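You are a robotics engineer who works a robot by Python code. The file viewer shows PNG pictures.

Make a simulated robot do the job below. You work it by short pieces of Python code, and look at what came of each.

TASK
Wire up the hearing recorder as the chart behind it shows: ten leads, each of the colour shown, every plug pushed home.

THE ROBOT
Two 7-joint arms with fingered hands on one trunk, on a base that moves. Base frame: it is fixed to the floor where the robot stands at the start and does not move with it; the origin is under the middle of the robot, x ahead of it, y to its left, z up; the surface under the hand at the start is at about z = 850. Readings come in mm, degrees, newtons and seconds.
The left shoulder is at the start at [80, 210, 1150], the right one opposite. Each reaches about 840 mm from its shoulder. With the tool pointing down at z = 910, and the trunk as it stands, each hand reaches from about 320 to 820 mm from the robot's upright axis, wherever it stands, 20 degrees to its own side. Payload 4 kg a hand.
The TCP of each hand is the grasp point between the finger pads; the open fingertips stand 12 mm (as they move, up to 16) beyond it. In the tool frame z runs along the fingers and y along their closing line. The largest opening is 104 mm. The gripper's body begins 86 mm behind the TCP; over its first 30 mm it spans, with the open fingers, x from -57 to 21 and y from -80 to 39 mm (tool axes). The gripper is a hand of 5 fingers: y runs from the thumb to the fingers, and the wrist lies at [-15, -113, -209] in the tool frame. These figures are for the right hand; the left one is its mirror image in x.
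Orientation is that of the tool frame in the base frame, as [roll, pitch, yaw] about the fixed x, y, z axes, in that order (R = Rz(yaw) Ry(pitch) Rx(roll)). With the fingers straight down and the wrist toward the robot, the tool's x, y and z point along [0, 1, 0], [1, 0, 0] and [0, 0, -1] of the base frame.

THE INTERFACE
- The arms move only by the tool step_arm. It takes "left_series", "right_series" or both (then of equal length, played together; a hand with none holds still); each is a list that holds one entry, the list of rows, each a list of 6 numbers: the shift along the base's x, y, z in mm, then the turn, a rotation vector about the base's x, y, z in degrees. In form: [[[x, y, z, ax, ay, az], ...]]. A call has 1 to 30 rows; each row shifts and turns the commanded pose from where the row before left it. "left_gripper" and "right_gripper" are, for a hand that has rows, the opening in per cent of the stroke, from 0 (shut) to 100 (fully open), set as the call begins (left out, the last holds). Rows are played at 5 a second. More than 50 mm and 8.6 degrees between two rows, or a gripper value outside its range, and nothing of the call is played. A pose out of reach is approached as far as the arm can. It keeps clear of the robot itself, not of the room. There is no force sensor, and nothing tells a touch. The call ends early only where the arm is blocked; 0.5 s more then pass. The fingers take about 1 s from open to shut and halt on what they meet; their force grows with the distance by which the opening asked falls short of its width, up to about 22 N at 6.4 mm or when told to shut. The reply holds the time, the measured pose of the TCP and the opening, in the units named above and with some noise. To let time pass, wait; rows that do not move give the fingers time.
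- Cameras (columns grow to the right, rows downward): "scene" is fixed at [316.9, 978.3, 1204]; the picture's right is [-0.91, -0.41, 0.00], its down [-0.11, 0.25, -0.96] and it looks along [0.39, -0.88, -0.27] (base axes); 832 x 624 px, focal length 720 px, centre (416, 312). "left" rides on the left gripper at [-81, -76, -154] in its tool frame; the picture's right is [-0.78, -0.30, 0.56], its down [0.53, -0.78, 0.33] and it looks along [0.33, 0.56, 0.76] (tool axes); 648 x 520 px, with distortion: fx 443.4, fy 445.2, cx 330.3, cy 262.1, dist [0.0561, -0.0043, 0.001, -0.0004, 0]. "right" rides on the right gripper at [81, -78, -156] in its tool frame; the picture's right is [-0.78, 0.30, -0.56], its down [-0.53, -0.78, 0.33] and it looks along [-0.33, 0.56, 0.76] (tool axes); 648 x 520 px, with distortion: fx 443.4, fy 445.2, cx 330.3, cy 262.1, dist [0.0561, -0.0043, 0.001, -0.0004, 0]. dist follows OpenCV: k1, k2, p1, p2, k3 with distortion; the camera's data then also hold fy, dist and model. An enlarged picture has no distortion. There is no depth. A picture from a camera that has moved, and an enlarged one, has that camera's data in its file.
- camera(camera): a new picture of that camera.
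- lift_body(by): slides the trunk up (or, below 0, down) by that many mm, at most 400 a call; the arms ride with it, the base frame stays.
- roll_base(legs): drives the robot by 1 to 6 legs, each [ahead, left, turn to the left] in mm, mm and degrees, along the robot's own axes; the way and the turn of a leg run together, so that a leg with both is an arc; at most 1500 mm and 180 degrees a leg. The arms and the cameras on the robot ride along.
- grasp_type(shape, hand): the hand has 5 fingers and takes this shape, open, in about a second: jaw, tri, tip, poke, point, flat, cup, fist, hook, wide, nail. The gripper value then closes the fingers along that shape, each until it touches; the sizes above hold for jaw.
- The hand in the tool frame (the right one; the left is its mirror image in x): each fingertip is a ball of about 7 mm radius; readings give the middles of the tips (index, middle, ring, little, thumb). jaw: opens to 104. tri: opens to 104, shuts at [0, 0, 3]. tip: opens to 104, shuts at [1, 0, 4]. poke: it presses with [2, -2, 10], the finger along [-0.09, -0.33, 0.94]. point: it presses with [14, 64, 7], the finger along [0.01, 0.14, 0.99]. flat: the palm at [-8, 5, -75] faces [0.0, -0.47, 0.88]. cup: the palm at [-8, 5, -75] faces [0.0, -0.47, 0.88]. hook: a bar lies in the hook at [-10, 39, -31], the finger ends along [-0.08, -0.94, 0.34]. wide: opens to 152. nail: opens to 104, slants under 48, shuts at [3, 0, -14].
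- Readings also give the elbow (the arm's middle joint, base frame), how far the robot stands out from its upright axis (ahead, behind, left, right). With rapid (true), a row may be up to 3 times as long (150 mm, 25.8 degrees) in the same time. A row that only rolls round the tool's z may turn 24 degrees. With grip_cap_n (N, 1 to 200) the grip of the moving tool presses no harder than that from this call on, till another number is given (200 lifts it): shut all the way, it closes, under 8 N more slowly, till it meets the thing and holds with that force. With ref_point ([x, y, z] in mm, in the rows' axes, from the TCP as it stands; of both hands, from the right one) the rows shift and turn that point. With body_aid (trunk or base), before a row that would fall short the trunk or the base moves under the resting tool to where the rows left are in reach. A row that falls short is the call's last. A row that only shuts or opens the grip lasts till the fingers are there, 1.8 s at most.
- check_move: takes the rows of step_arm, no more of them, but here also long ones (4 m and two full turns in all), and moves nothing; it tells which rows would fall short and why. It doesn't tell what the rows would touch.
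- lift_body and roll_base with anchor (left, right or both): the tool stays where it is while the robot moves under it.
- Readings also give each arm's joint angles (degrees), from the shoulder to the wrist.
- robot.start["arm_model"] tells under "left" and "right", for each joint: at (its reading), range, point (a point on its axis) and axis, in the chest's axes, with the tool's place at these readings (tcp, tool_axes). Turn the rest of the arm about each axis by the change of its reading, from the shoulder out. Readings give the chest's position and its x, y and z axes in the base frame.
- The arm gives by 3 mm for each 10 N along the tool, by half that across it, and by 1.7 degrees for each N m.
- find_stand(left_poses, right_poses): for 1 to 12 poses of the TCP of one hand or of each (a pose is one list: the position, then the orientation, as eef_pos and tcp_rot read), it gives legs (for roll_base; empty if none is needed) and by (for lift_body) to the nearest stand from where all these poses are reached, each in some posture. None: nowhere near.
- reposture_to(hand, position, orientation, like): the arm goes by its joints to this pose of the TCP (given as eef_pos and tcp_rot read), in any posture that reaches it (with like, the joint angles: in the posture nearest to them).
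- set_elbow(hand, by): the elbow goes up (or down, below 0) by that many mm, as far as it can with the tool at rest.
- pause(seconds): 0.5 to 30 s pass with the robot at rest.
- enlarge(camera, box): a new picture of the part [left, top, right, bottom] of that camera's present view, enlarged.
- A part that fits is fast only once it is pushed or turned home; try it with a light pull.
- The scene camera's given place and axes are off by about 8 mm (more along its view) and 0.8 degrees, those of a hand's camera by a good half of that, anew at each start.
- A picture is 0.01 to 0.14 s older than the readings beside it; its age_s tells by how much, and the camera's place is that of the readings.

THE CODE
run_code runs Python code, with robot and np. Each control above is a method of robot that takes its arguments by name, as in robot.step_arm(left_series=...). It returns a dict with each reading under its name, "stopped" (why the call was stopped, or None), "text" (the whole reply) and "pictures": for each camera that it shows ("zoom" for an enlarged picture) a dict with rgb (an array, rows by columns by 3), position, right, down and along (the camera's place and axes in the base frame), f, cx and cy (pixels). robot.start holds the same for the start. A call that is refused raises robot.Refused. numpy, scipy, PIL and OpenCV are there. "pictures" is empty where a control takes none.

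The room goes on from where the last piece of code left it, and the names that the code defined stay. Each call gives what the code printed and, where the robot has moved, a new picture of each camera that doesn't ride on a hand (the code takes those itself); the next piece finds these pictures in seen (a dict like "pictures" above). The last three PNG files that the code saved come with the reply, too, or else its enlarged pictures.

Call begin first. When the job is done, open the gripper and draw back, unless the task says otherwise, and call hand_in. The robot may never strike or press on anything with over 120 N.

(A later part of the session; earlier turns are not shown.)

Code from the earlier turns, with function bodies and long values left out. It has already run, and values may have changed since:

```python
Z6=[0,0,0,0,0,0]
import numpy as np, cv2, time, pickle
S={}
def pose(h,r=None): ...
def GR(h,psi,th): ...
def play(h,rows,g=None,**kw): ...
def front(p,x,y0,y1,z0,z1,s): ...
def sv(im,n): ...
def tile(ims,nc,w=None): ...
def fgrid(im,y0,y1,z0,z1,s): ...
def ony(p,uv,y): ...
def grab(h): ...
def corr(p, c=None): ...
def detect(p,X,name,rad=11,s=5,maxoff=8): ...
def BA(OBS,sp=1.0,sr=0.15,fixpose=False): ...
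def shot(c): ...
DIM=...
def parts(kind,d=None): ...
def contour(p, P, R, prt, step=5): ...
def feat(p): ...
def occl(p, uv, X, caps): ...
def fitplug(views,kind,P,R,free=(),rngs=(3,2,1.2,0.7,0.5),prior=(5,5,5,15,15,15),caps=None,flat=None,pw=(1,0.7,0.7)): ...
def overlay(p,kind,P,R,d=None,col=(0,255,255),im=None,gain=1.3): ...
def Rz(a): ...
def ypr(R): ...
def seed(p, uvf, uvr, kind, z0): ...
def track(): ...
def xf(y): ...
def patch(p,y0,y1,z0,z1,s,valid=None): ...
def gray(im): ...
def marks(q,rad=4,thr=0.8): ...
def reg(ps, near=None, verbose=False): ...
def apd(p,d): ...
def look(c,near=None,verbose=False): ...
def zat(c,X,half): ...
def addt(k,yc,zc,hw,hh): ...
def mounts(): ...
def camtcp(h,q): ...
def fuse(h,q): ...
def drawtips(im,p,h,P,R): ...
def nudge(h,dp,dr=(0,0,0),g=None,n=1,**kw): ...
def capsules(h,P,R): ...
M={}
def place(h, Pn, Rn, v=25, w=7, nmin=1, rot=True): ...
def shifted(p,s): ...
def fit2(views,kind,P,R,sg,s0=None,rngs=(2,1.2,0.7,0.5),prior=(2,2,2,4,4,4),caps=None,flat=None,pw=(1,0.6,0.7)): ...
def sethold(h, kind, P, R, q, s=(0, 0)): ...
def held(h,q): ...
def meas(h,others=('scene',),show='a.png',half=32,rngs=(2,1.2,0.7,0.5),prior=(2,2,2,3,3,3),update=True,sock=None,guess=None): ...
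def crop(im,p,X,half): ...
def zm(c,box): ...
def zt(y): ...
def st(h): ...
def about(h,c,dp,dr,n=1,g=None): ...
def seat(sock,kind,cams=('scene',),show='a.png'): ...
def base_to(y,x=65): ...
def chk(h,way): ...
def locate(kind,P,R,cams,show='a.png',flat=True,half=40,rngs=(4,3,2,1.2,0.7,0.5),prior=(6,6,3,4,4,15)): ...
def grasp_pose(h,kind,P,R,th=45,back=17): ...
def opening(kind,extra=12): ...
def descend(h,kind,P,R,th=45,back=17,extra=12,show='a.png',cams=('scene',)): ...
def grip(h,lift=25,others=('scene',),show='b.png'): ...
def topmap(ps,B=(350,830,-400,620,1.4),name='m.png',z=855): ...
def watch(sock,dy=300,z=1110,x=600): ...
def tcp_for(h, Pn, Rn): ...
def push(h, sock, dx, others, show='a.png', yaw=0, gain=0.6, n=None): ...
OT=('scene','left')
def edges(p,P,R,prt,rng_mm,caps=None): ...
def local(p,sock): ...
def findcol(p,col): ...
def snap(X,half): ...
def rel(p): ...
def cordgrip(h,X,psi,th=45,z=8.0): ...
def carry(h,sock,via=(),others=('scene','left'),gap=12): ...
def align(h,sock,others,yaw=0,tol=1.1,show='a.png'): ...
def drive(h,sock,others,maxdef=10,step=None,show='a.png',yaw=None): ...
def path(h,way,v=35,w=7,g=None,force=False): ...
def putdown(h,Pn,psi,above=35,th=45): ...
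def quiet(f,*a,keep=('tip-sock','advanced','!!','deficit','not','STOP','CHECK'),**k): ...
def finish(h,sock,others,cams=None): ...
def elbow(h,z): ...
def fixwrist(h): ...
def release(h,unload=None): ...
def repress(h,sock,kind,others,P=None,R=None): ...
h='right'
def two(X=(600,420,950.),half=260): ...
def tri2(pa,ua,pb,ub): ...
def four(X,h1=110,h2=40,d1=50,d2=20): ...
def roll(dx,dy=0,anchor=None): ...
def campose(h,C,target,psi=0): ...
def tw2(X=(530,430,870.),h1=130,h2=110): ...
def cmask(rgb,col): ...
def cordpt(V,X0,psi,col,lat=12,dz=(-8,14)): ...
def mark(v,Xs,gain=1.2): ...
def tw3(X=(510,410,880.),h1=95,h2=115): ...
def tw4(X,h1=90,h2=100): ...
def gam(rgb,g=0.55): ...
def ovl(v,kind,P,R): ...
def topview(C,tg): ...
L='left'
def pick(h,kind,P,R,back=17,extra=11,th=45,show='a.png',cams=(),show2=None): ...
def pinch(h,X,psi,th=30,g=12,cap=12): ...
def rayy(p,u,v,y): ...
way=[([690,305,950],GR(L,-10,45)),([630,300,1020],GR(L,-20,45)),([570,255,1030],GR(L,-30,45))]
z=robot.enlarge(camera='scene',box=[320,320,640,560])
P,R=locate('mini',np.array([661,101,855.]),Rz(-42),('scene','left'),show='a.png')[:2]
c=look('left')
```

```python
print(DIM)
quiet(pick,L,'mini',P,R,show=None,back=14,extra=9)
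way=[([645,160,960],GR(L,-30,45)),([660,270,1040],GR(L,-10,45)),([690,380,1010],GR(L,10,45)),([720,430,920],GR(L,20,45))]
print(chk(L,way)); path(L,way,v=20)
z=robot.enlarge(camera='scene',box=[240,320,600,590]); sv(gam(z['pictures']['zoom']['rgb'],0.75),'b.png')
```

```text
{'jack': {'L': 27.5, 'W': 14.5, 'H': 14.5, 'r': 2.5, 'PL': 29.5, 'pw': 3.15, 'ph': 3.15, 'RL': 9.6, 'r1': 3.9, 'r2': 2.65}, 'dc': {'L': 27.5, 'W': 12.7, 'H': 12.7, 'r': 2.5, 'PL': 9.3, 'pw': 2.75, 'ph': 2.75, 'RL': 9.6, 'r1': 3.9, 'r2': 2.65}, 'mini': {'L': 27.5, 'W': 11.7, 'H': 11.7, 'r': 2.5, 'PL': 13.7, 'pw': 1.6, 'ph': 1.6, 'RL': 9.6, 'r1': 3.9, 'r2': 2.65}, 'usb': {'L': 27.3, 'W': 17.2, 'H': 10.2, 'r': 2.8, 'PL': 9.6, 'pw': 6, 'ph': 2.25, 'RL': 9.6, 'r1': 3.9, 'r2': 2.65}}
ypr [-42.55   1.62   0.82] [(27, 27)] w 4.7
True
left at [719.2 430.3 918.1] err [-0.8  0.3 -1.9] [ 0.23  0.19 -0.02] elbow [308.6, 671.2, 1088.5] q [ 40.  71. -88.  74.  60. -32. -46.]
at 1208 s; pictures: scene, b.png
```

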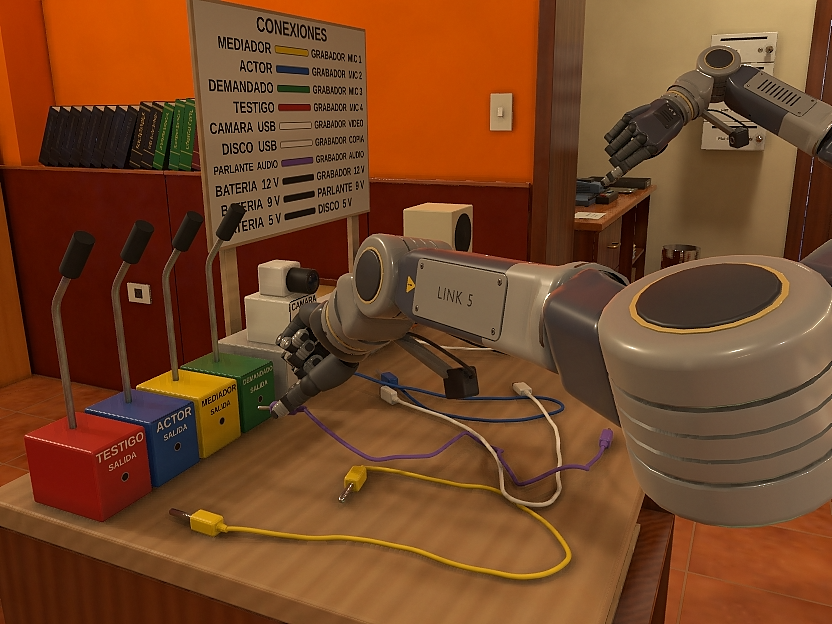

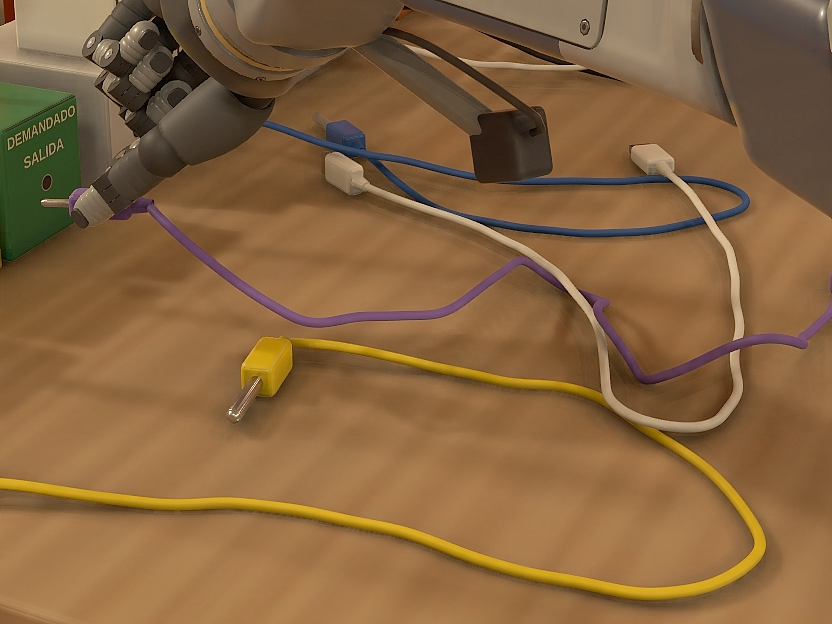

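```python
Pf,Rf=quiet(putdown,L,[745,425],15)
path(L,[([680,350,990],GR(L,-10,45)),([660,270,965],GR(L,-35,45))])
z=robot.enlarge(camera='scene',box=[350,360,430,420]); sv(gam(z['pictures']['zoom']['rgb'],0.75),'b.png')
v=zat('left',np.array([700,235,858.]),50); sv(gam(v['rgb'],0.8),'a.png')
zp=z['pictures']['zoom']
topmap([look('left')],B=(600,820,130,350,3),z=858)
```

```text
ypr [17.4   1.44  1.67] [(37, 37)] w 6.6
left at [659.5 268.1 964.7] err [-0.5 -1.9 -0.3] [ 0.46 -0.08  0.12] elbow [359.0, 603.7, 1096.1] q [  24.   72.  -72.   58.  112.  -63. -121.]
at 1215 s; pictures: scene, b.png, a.png, m.png
```

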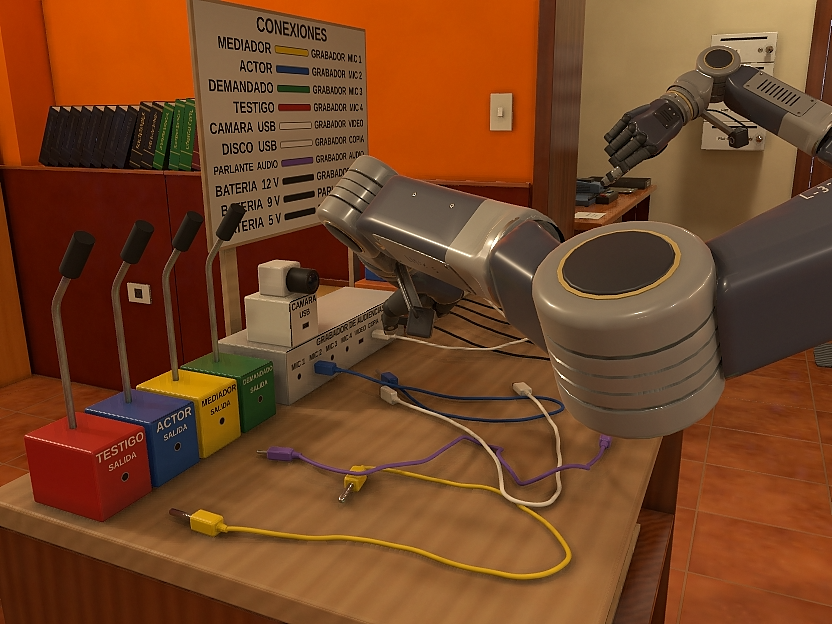

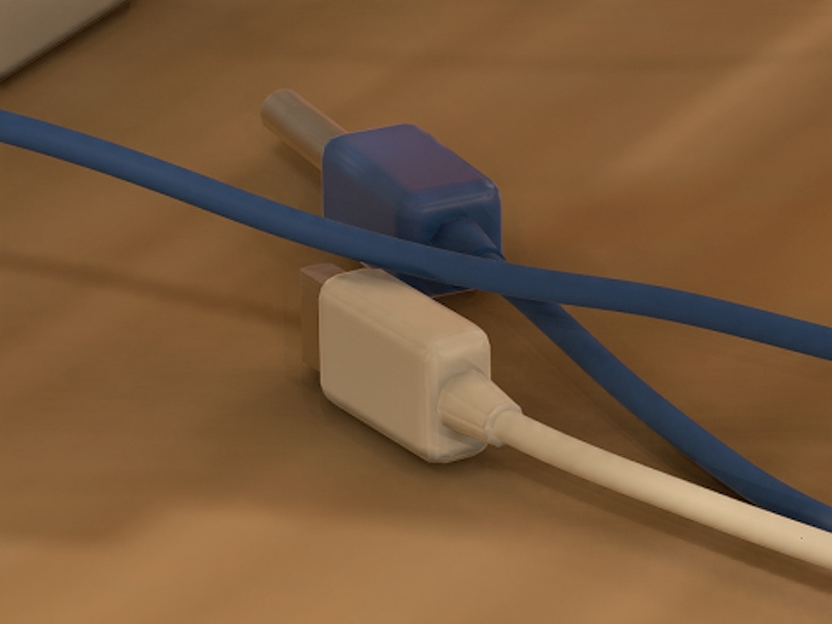

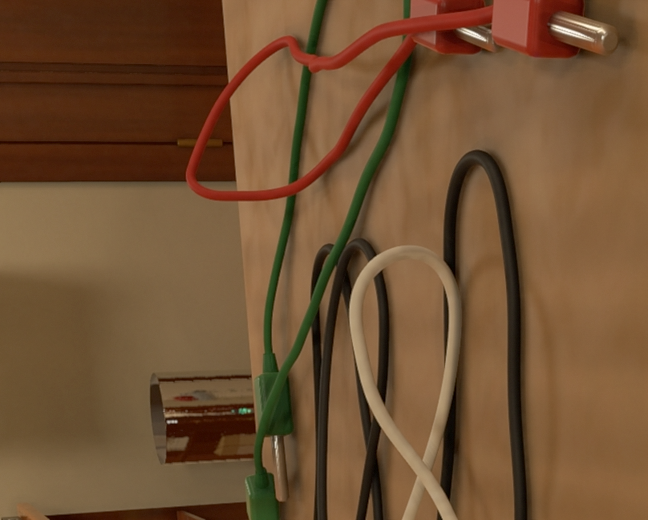

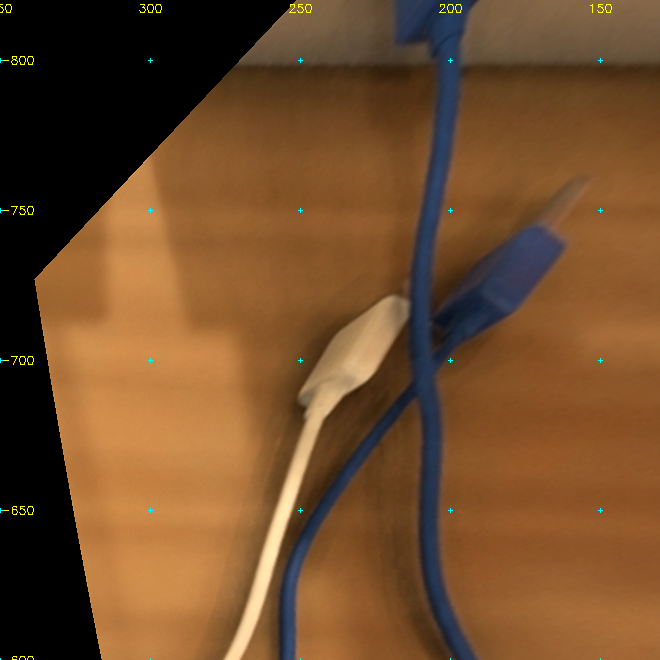

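```python
path(L,[([560,320,950],GR(L,-25,35))])
look('left'); look('scene')
X0=np.array([595,280,862.])
V=[zat('left',X0,55),zat('scene',X0,55)]
res=[]
for X,ps in (([630,262,858],-15),([605,272,860],-25),([585,285,862],-35),([565,300,862],-40)):
    try:
        r=cordpt(V,np.array(X,float),ps,'white'); print(r); res.append(r[0] if isinstance(r,tuple) else r)
    except Exception as e: print('err',e)
sv(tile([mark(v,res) for v in V],2),'a.png')
```

```text
left at [560.9 318.9 949.8] err [ 0.9 -1.1 -0.2] [-0.38 -0.04  0.27] elbow [297.9, 683.3, 1091.5] q [ 44.  72. -83.  88. 103. -57. -93.]
(array([629.81, 261.28, 857.5 ]), [1.84, 1.56])
(array([604.05, 269.96, 857.  ]), [1.87, 1.69])
(array([583.14, 282.34, 857.5 ]), [1.78, 1.66])
(array([562.43, 296.94, 857.5 ]), [1.83, 1.54])
at 1216 s; pictures: scene, a.png
```

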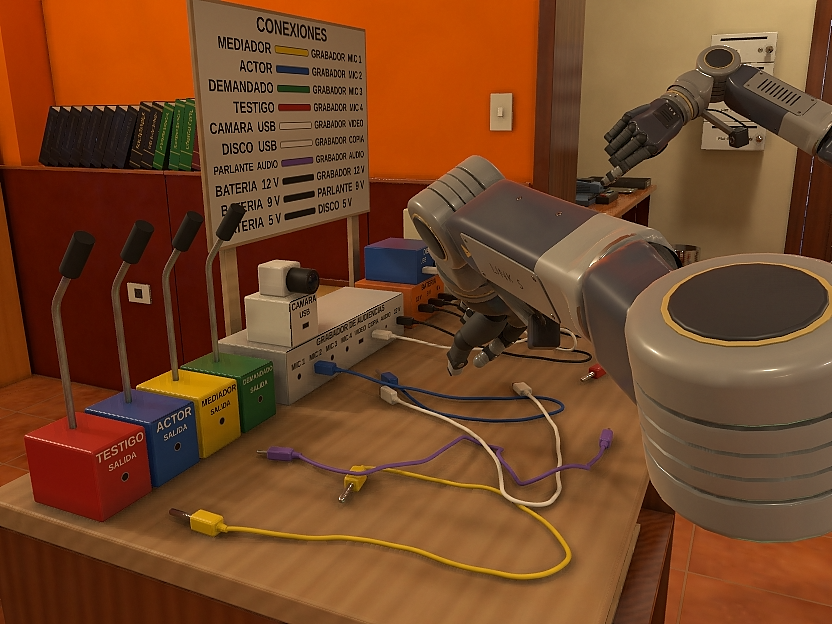

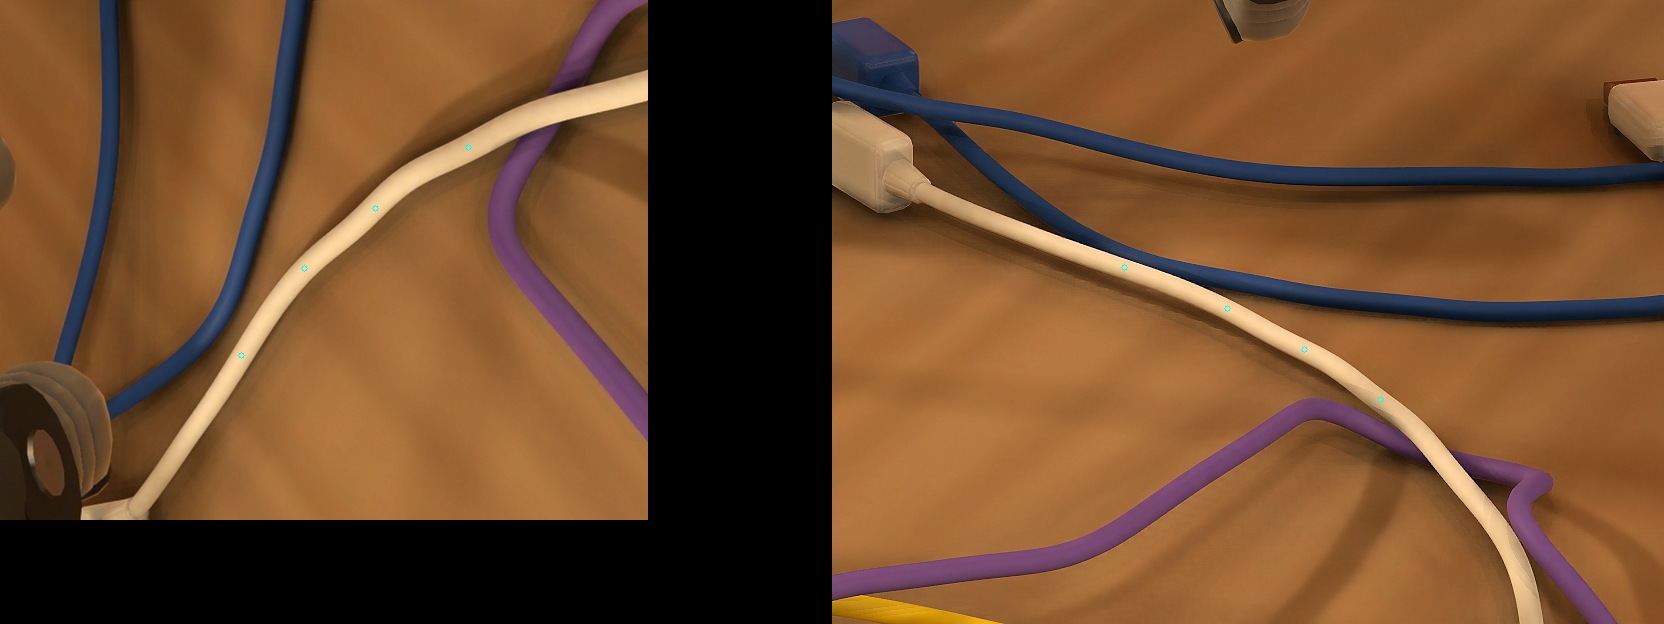

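```python
T,G=pinch(L,[590,278,859.6],-30,th=25,g=10,cap=12)
print(S['left_gripper_width'])
nudge(L,[0,0,25],n=4)
look('left'); V=[zat('left',T+[0,0,25],45),zat('scene',T+[0,0,15],90)]
sv(tile([v['rgb'] for v in V],2),'a.png')
```

```text
left at [588.8 280.3 888.8] err [0.52 2.23 1.94] [ 0.18  0.13 -0.36] elbow [352.1, 616.0, 1089.6] q [  26.   71.  -83.   64.  108.  -64. -101.]
err [ 0.68 -1.38  0.25]
0.2
at 1222 s; pictures: scene, a.png
```

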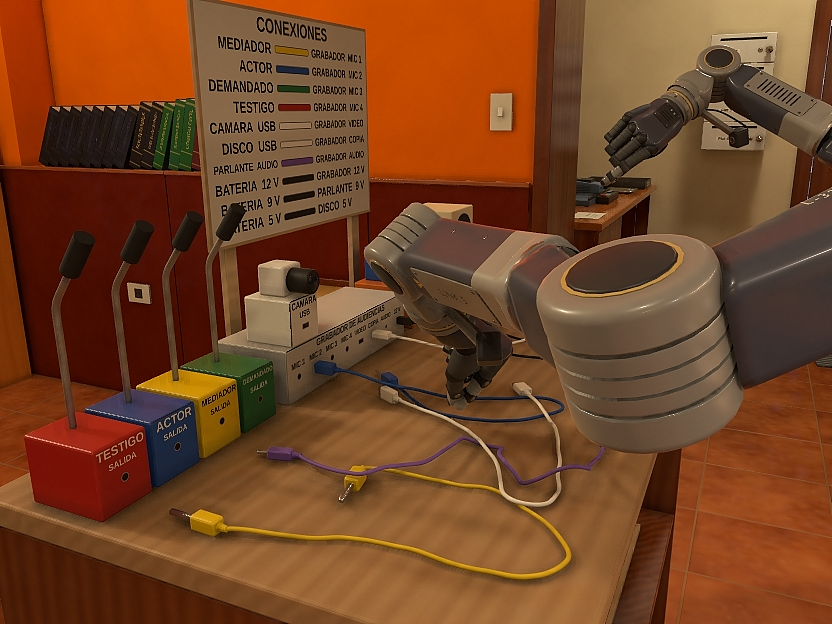

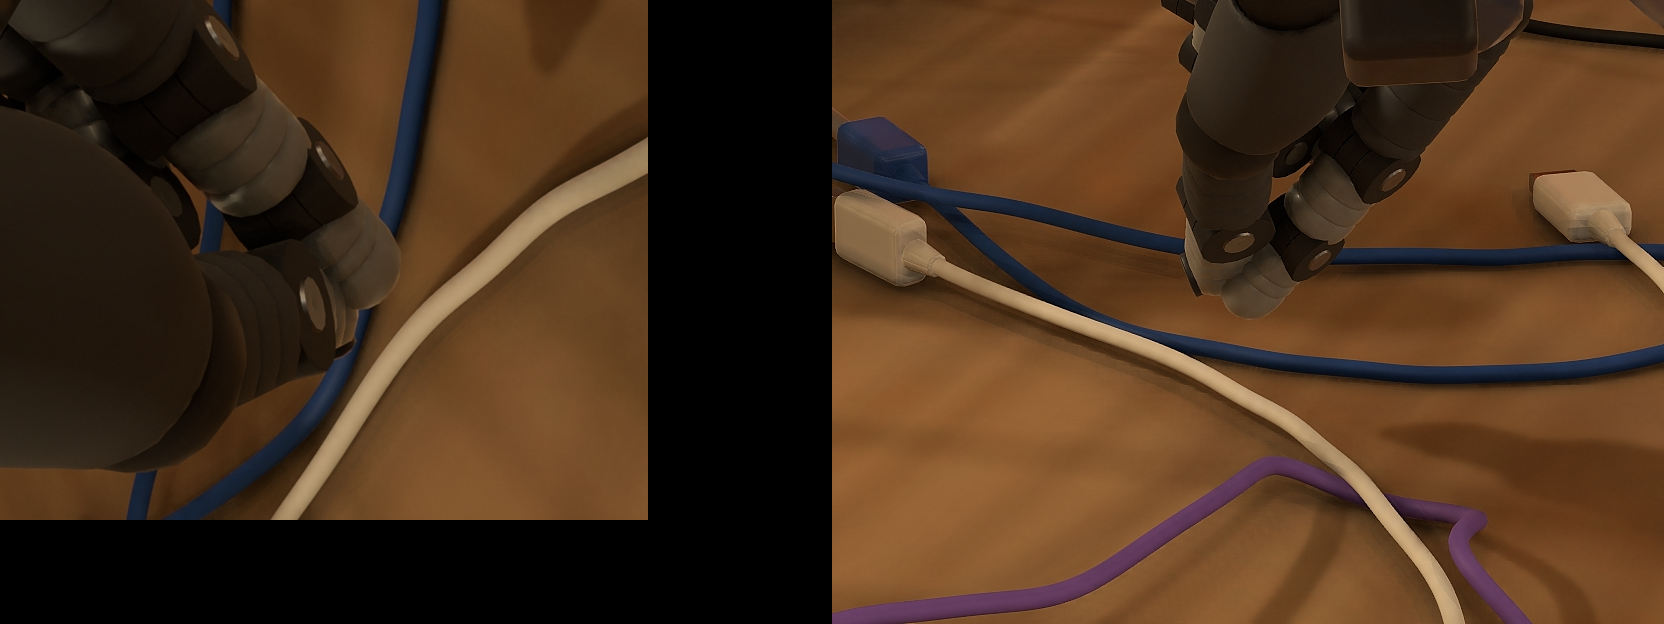

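```python
play(L,[Z6]*3,g=18,grip_cap_n=200)
path(L,[([600,290,940],GR(L,-30,35)),([655,265,945],GR(L,-35,45))])
look('left'); look('scene')
from scipy.spatial.transform import Rotation as Rot
Rx90=Rot.from_euler('x',90,degrees=True).as_matrix()
P,R=locate('usb',np.array([712,224,859.5]),Rz(-38)@Rx90,('scene','left'),show='a.png',flat=False)[:2]
X0=np.array([690,225,860.]); V=[zat('left',X0,50),zat('scene',X0,50)]
res=[]
for X,ps in (([710,215,868],0),([690,213,866],0),([670,211,864],0),([680,218,854],-35),([660,236,854],-35)):
    try:
        r=cordpt(V,np.array(X,float),ps,'blue',lat=8,dz=(-6,8)); print(r); res.append(r[0])
    except Exception as e: print('err',e)
sv(tile([mark(v,res) for v in V],2),'b.png')
```

```text
left at [656.5 264.  943.8] err [ 1.5 -1.  -1.2] [-0.06  0.04  0.03] elbow [358.0, 604.5, 1079.0] q [  24.   70.  -73.   58.  112.  -61. -123.]
plug [714.67 225.36 858.21] [-26.21  -0.59  87.55] [(79, 86), (80, 84)] sh [-0.16 -0.13  0.29 -0.49] above table 2.28
(array([710., 207., 867.]), [4.02, 6.99])
(array([690.  , 218.25, 865.25]), [2.03, 2.11])
(array([670. , 213.5, 863.5]), [1.77, 1.74])
(array([679.71, 217.59, 853.5 ]), [1.79, 1.71])
(array([658.14, 233.34, 852.75]), [1.74, 1.63])
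at 1225 s; pictures: scene, a.png, b.png
```

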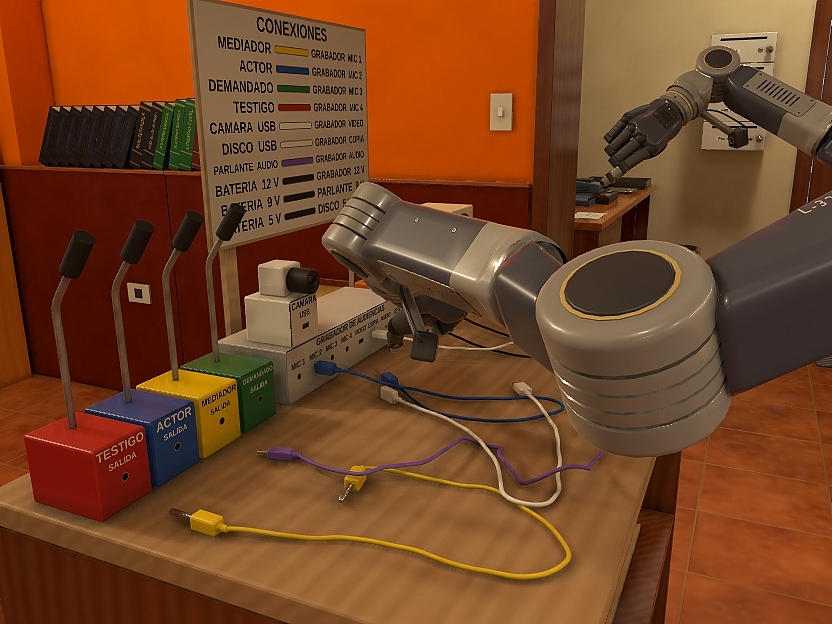

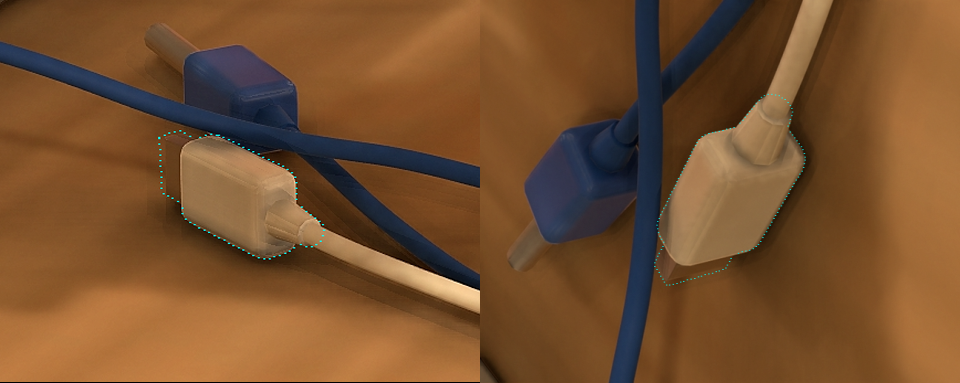

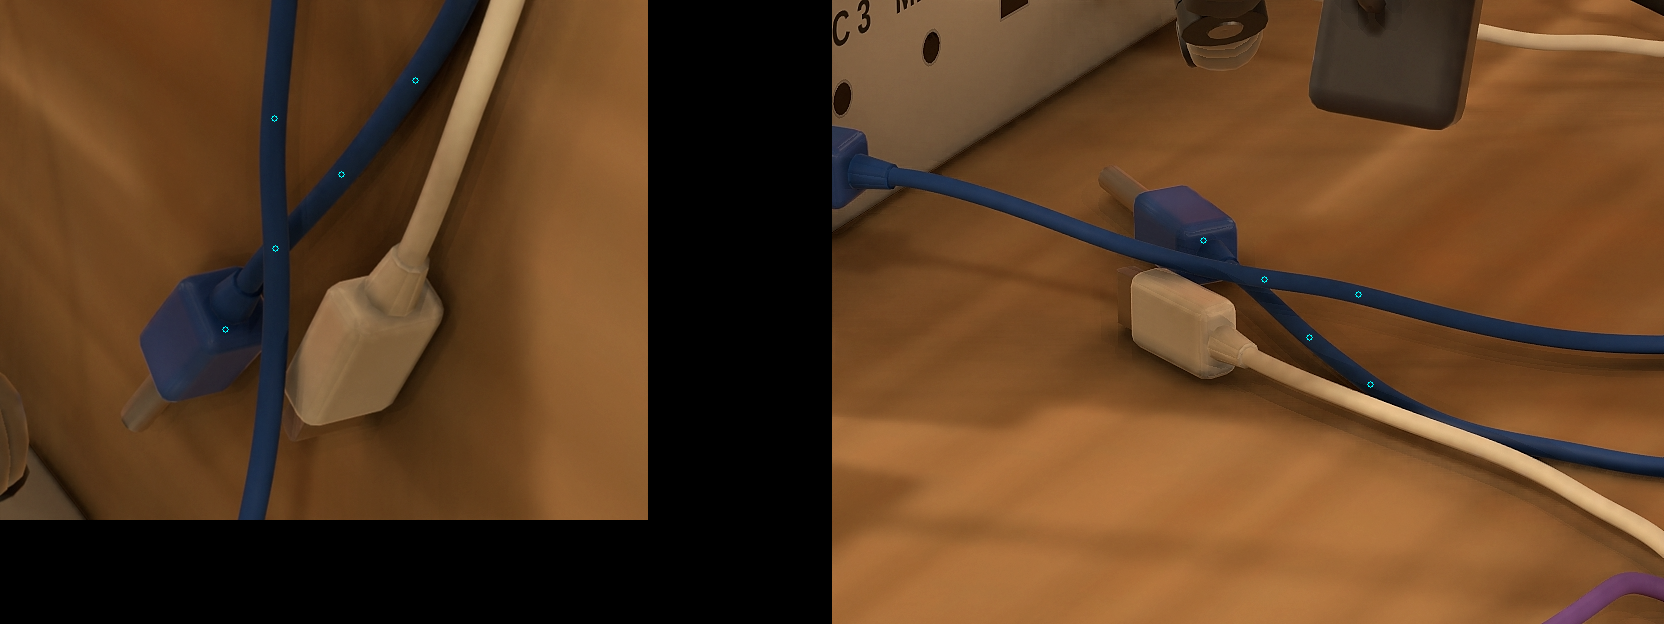

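```python
X=P-R[:,0]*33.0; X[2]=859.5
T,G=pinch(L,X,-26,th=30,g=12,cap=14)
print(S['left_gripper_width'])
nudge(L,[-12,14,8],n=4); nudge(L,[-5,8,22],n=3)
look('left'); V=[zat('left',pose(L)[0],45),zat('scene',pose(L)[0],90)]
sv(tile([v['rgb'] for v in V],2),'a.png')
```

```text
left at [681.4 240.5 885.6] err [-1.7   0.49 -1.02] [-0.08  0.04 -0.25] elbow [386.7, 534.3, 1096.3] q [   9.   73.  -75.   36.  111.  -62. -114.]
err [1.41 1.2  0.95]
4.5
at 1232 s; pictures: scene, a.png
```

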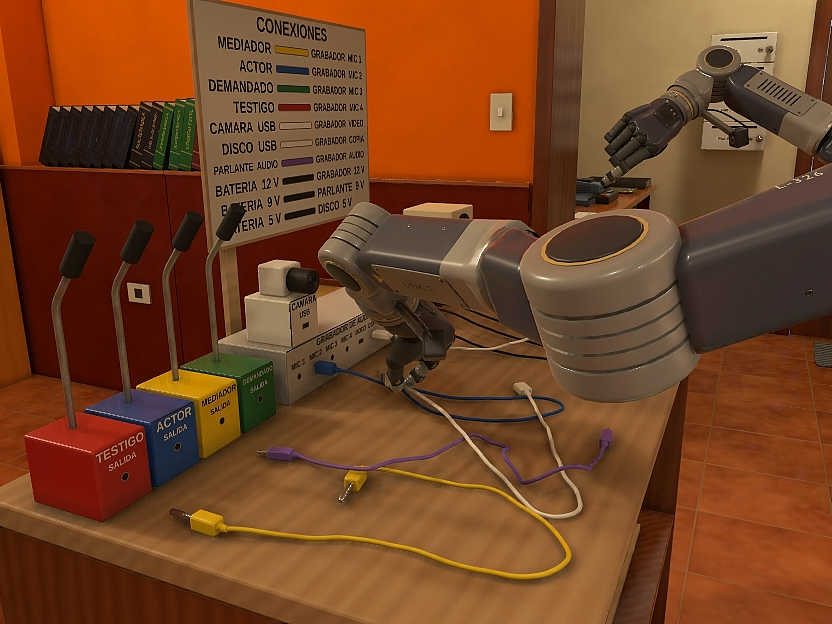

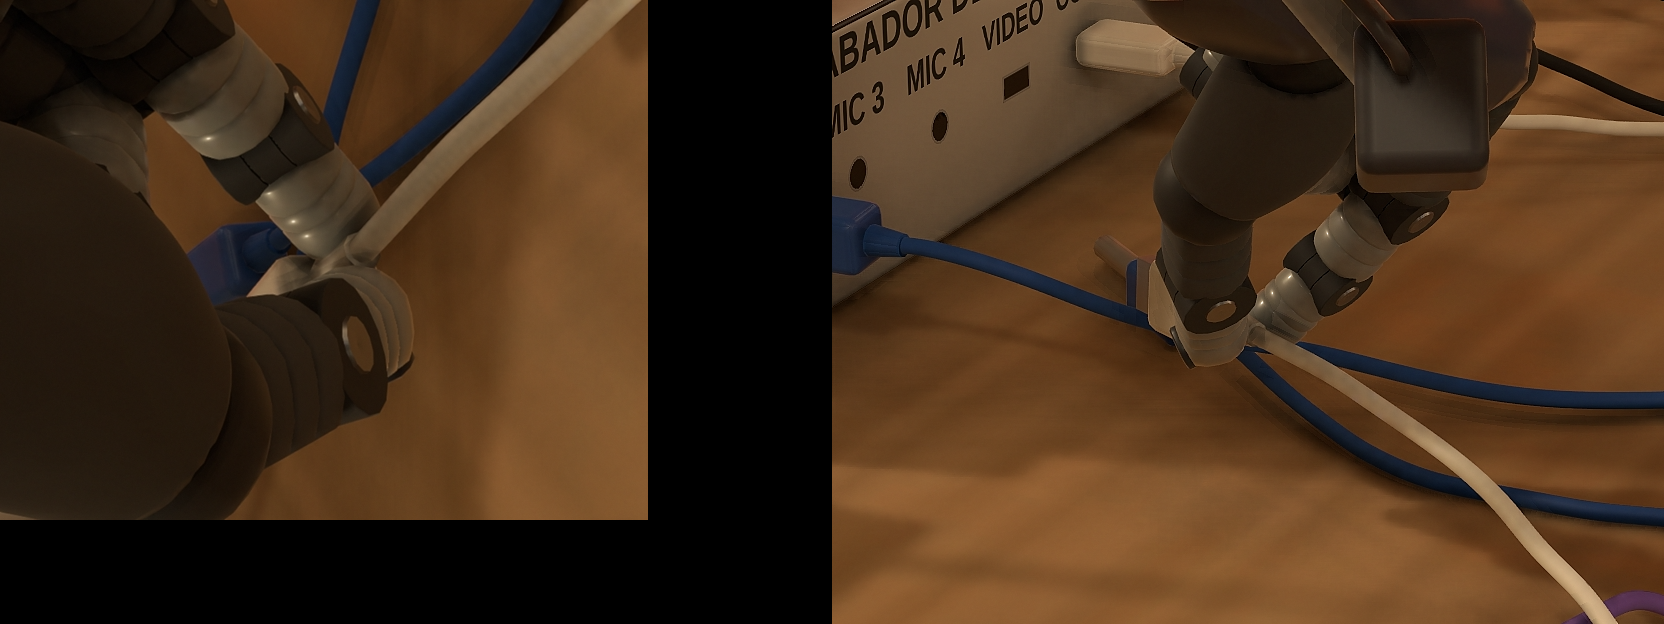

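```python
way=[([645,290,960],GR(L,-20,32)),([600,370,1040],GR(L,0,35)),([610,460,1000],GR(L,10,35)),([650,485,910],GR(L,15,32))]
print(chk(L,way)); path(L,way,v=18)
z=robot.enlarge(camera='scene',box=[240,340,620,624]); sv(gam(z['pictures']['zoom']['rgb'],0.75),'b.png')
c=look('left'); sv(gam(c['rgb'],0.8),'a.png')
```

```text
True
left at [649.5 488.1 911.9] err [-0.5  3.1  1.9] [0.16 0.04 0.21] elbow [259.2, 719.1, 1110.2] q [ 54.  74. -90.  79.  90. -42. -68.]
at 1238 s; pictures: scene, b.png, a.png
```

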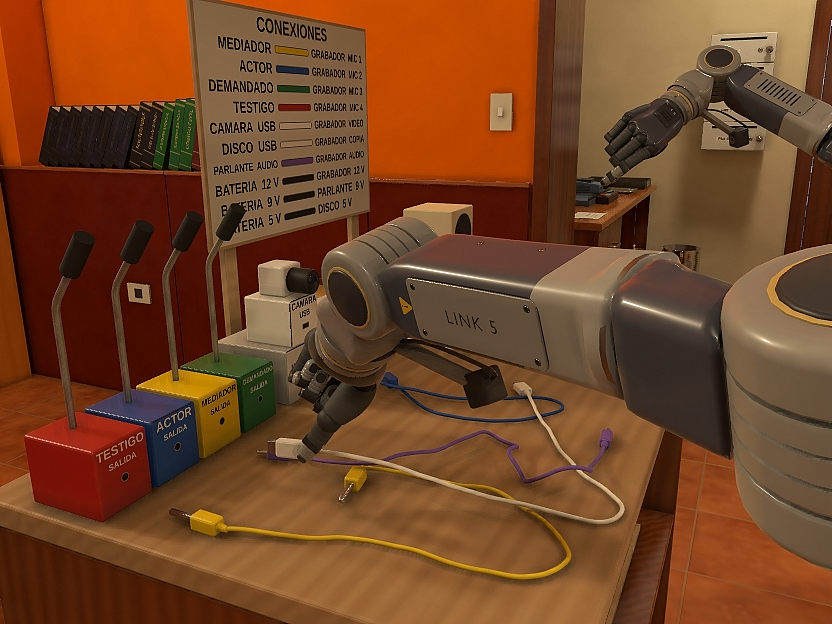

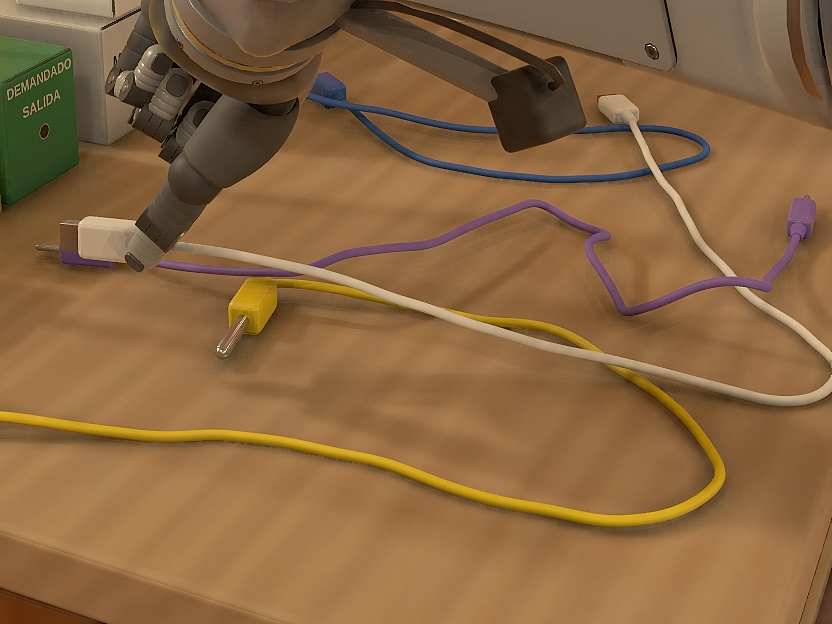

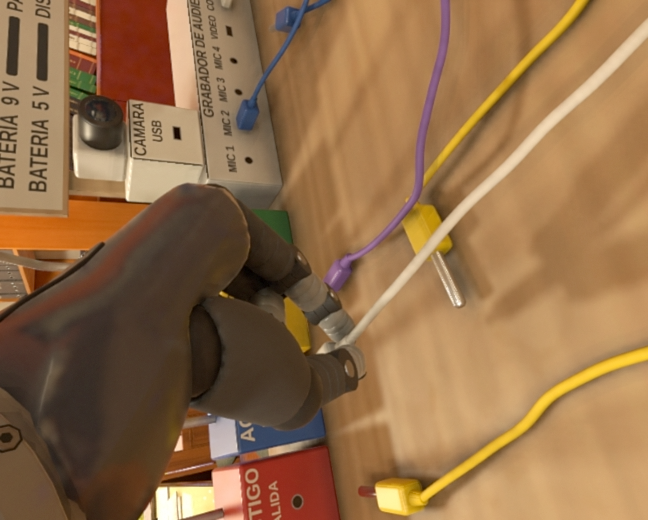

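```python
path(L,[([690,497,885],GR(L,15,32)),([692,497,866],GR(L,15,32))],v=12)
q=look(L,pose(L)[0]); Pt,Rt=fuse(L,q); print(Pt)
nudge(L,[0,0,863-Pt[2]],n=2)
play(L,[Z6]*4,g=16,grip_cap_n=200)
nudge(L,[0,0,15],n=2); nudge(L,[-10,0,60],n=3)
path(L,[([600,480,1100],GR(L,0,35))])
c=topview([520,380,1300],[600,330,852]); topmap([c,look('scene')],B=(380,830,30,620,1.5))
```

```text
left at [691.4 494.3 865.6] err [-0.6 -2.7 -0.4] [0.16 0.04 0.21] elbow [282.8, 686.8, 1082.3] q [ 46.  69. -87.  63.  95. -41. -81.]
[691.47 495.67 864.99]
left at [ 598.9  479.6 1100.7] err [-1.1 -0.4  0.7] [-0.08 -0.   -0.06] elbow [243.9, 739.7, 1181.4] q [ 59.  89. -71.  86. 109. -64. -77.]
left at [ 567.3  390.  1102.6] err [ 0.13 -1.79 -0.38] [ 0.02  0.28 -0.05] elbow [383.0, 565.7, 1271.2] q [  15.  106.  -87.   44.  113. -106.  -49.]
at 1248 s; pictures: scene, m.png
```

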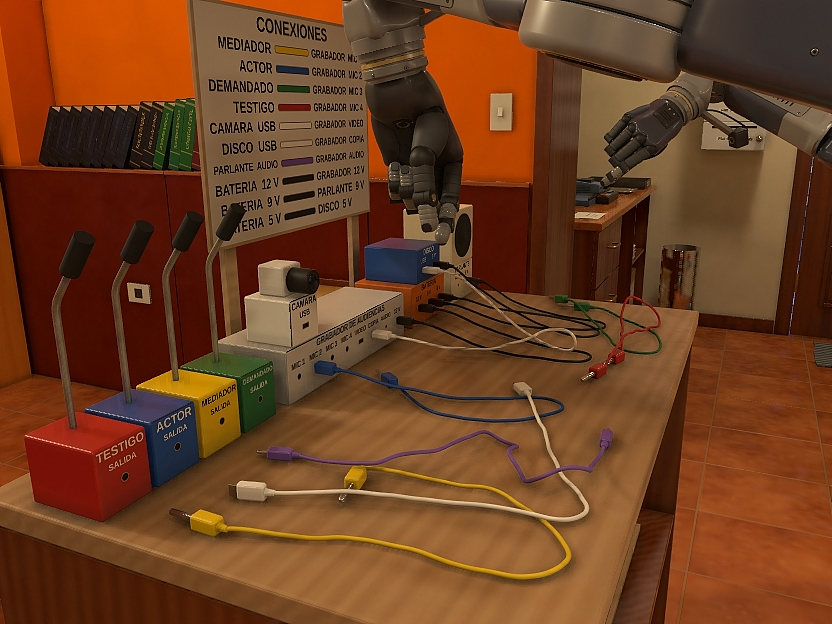

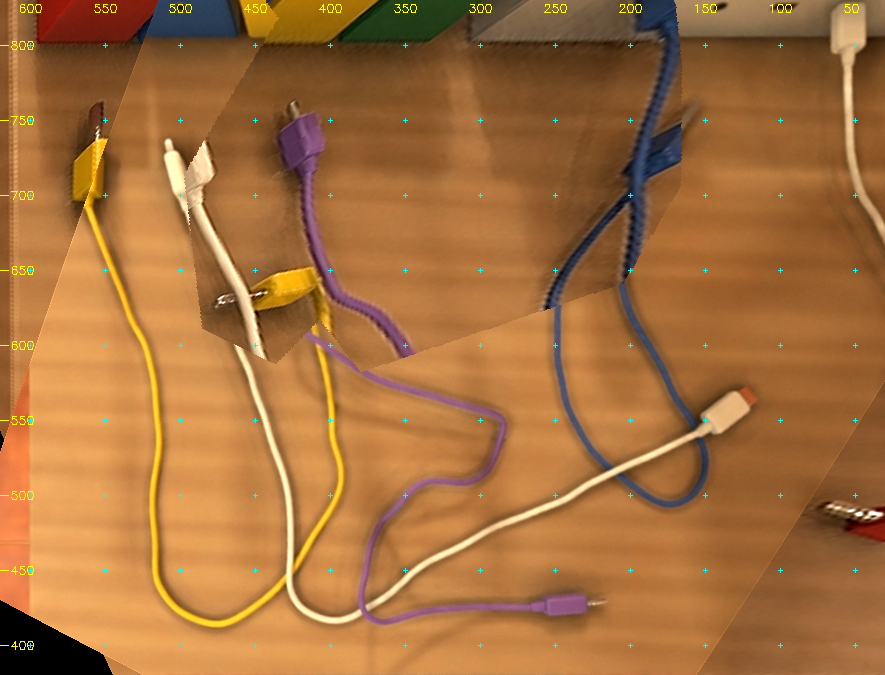

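```python
path(L,[([520,560,1130],GR(L,0,30)),([560,690,1130],GR(L,0,25))])
way=[([540,50,1100],GR(h,0,45)),([620,300,1030],GR(h,10,45)),([695,410,965],GR(h,15,45))]
print(chk(h,way)); path(h,way,g=20)
P,R=locate('mini',Pf,Rf,('scene','right'),show='a.png')[:2]
print(S['right_elbow'])
```

```text
left at [ 559.8  689.  1130.5] err [-0.2 -1.   0.5] [-0.  -0.3 -0.2] elbow [219.3, 751.0, 1190.9] q [  64.   91.  -57.   54.  113. -100. -100.]
True
right at [694.  408.7 964.1] err [-1.  -1.3 -0.9] [-0.04 -0.11  0.13] elbow [393.8, 32.3, 1102.0] q [  0.  74. -73.  50.  86. -40. -83.]
plug [747.97 423.75 855.76] [12.91  0.22 -1.14] [(130, 132), (86, 90)] sh [-0.35  0.21 -0.35 -0.17] above table -0.64
[393.8, 32.3, 1102.0]
at 1255 s; pictures: scene, a.png
```

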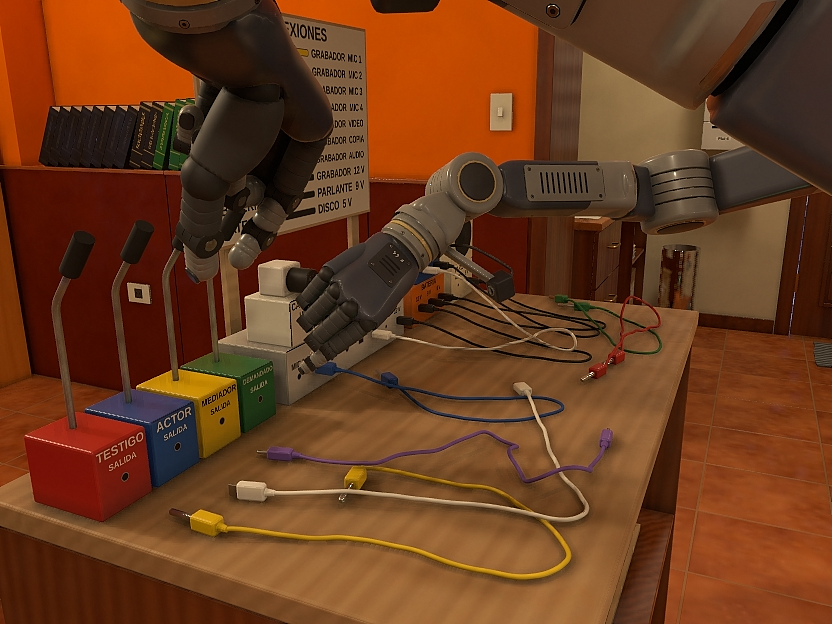

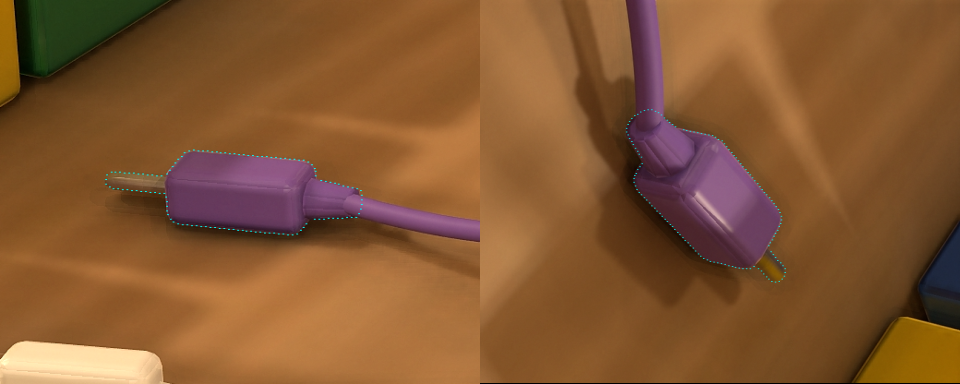

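```python
quiet(pick,h,'mini',P,R,show=None,back=17,extra=9)
way=[([700,390,950],GR(h,8,45)),([670,280,1020],GR(h,0,45))]
path(h,way,v=22)
base_to(130,60)
print(pose(h)[0],pose(L)[0])
watch('AUDIO')
```

```text
ypr [12.13  1.16 -3.79] [(28, 28)] w 3.1
right at [ 671.1  277.9 1021.1] err [ 1.1 -2.1  1.1] [ 0.14 -0.    0.04] elbow [367.1, -84.8, 1132.7] q [ 24.  80. -79.  79.  70. -43. -49.]
base [56.1, 131.0, 0.0] None
[ 701.7  142.8 1022.5] [ 593.   555.  1130.8]
left at [ 599.   333.4 1110.1] err [-1.   -0.76  0.1 ] [ 0.09 -0.1  -0.16] elbow [298.4, 594.4, 1168.8] q [ 55.  87. -63.  86. 106. -79. -66.]
at 1269 s; pictures: scene, 2464_zoom.png
```

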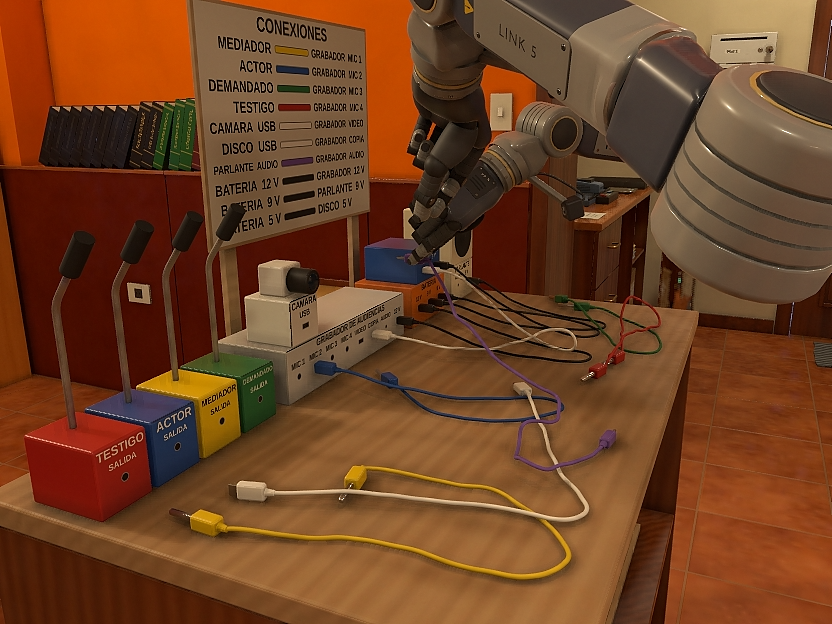

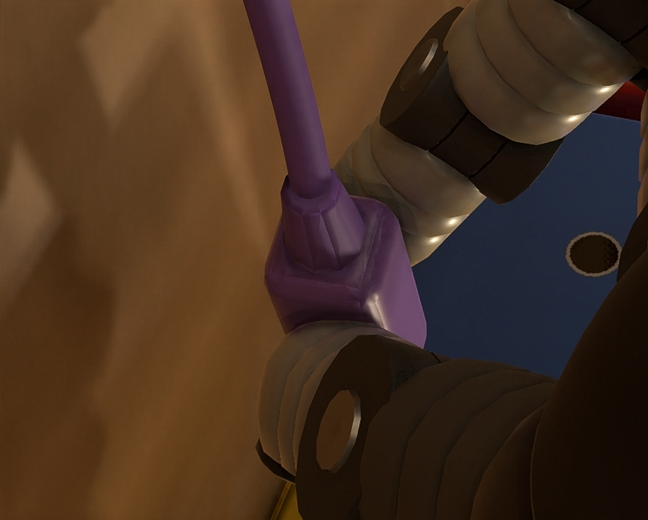

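```python
quiet(meas,h,OT,show=None,prior=(3,3,3,6,6,6),rngs=(3,2,1.2,0.7,0.5))
print(ypr(M['R']))
carry(h,'AUDIO',via=[([700,50,960],None)])
e=quiet(align,h,'AUDIO',OT,yaw=2,show='m.png'); print(e, S['right_tcp_rot'])
```

```text
ypr [-3.99  1.03 -3.1 ] [(26, 26), (53, 73), (44, 45)] w 4.6
[-3.99  1.03 -3.1 ]
right at [759.5  35.5 884.5] err [-1.57 -0.18 -1.34] [ 0.23  0.4  -0.05] elbow [355.6, -227.5, 1044.4] q [  30.   62.  -74.   56.   99.  -39. -106.]
ypr [0.24 0.67 0.42] [(29, 29), (39, 66), (30, 32)] w 4.6 tip-sock [-15.4    0.4   -1.87] front-sock [-29.1    0.34  -1.71]
ypr [ 1.98 -0.25 -0.07] [(22, 22), (55, 79), (41, 48)] w 4.6 tip-sock [-1.4  -0.68  0.42] front-sock [-15.09  -1.15   0.36]
[-1.4  -0.68  0.42] [175.8, 46.8, -177.8]
at 1273 s; pictures: scene, m.png
```

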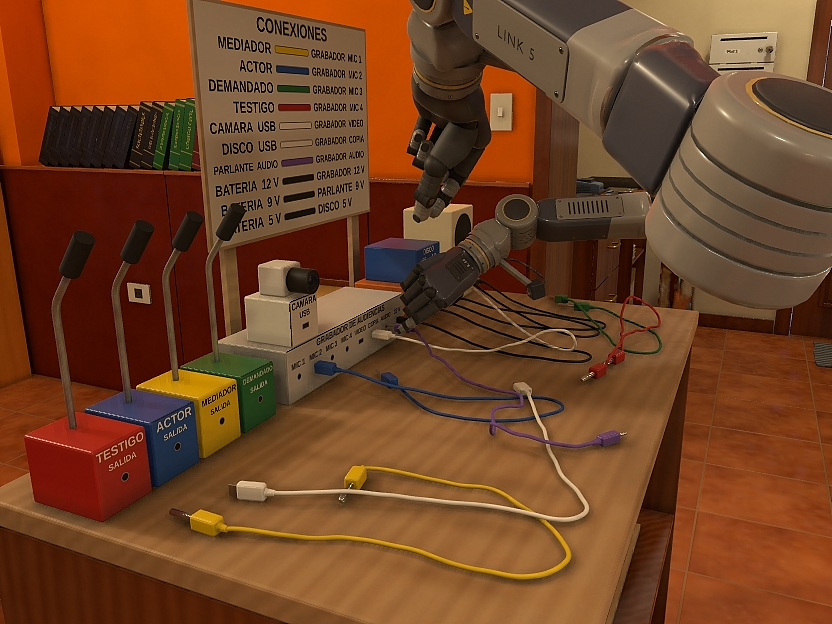

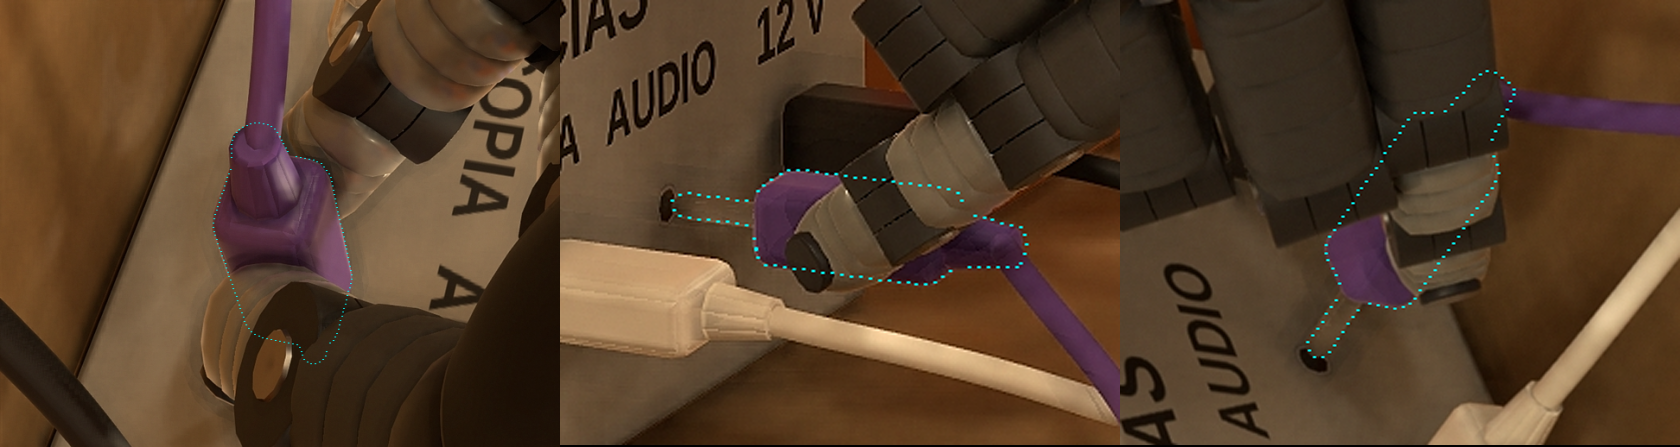

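```python
g=finish(h,'AUDIO',OT,cams=OT+('right',)); print(g)
```

```text
ypr [ 1.15 -0.84  1.4 ] [(25, 26), (46, 63), (33, 38)] w 4.6 tip-sock [3.35 0.03 0.43] front-sock [-10.35  -0.25   0.23] advanced 4.7 of 5.5, deficit 0.8
ypr [ 0.71 -1.38  0.24] [(30, 31), (35, 42), (20, 21)] w 2.4 tip-sock [7.03 0.49 0.35] front-sock [-6.67  0.32  0.02] advanced 3.7 of 5.5, deficit 2.6
ypr [-1.08 -0.77  2.07] [(26, 29), (37, 41), (24, 28)] w 2.8 tip-sock [11.05  0.    0.35] front-sock [-2.64  0.26  0.16] advanced 4.0 of 5.5, deficit 4.1
ypr [-0.29  0.39  0.48] [(26, 30), (33, 35), (29, 29)] w 2.8 tip-sock [13.21  0.07  0.19] front-sock [-0.49  0.14  0.28] advanced 2.2 of 4.1, deficit 6.0
ypr [-0.27  0.24  0.96] [(25, 30), (28, 33), (28, 31)] w 2.8 tip-sock [13.13  0.06  0.29] front-sock [-0.57  0.12  0.35] advanced -0.1 of 2.0, deficit 8.1
AUDIO front-sock [-0.37 -0.17  0.2 ] [0.14 0.35 1.05] [(80, 100), (62, 86), (67, 69)] [(5, [-0.56, 0.26]), (4, [-0.14, 0.02]), (2, [-0.03, -0.07])]
[-0.37 -0.17  0.2 ]
at 1282 s; pictures: scene, b.png, a.png
```

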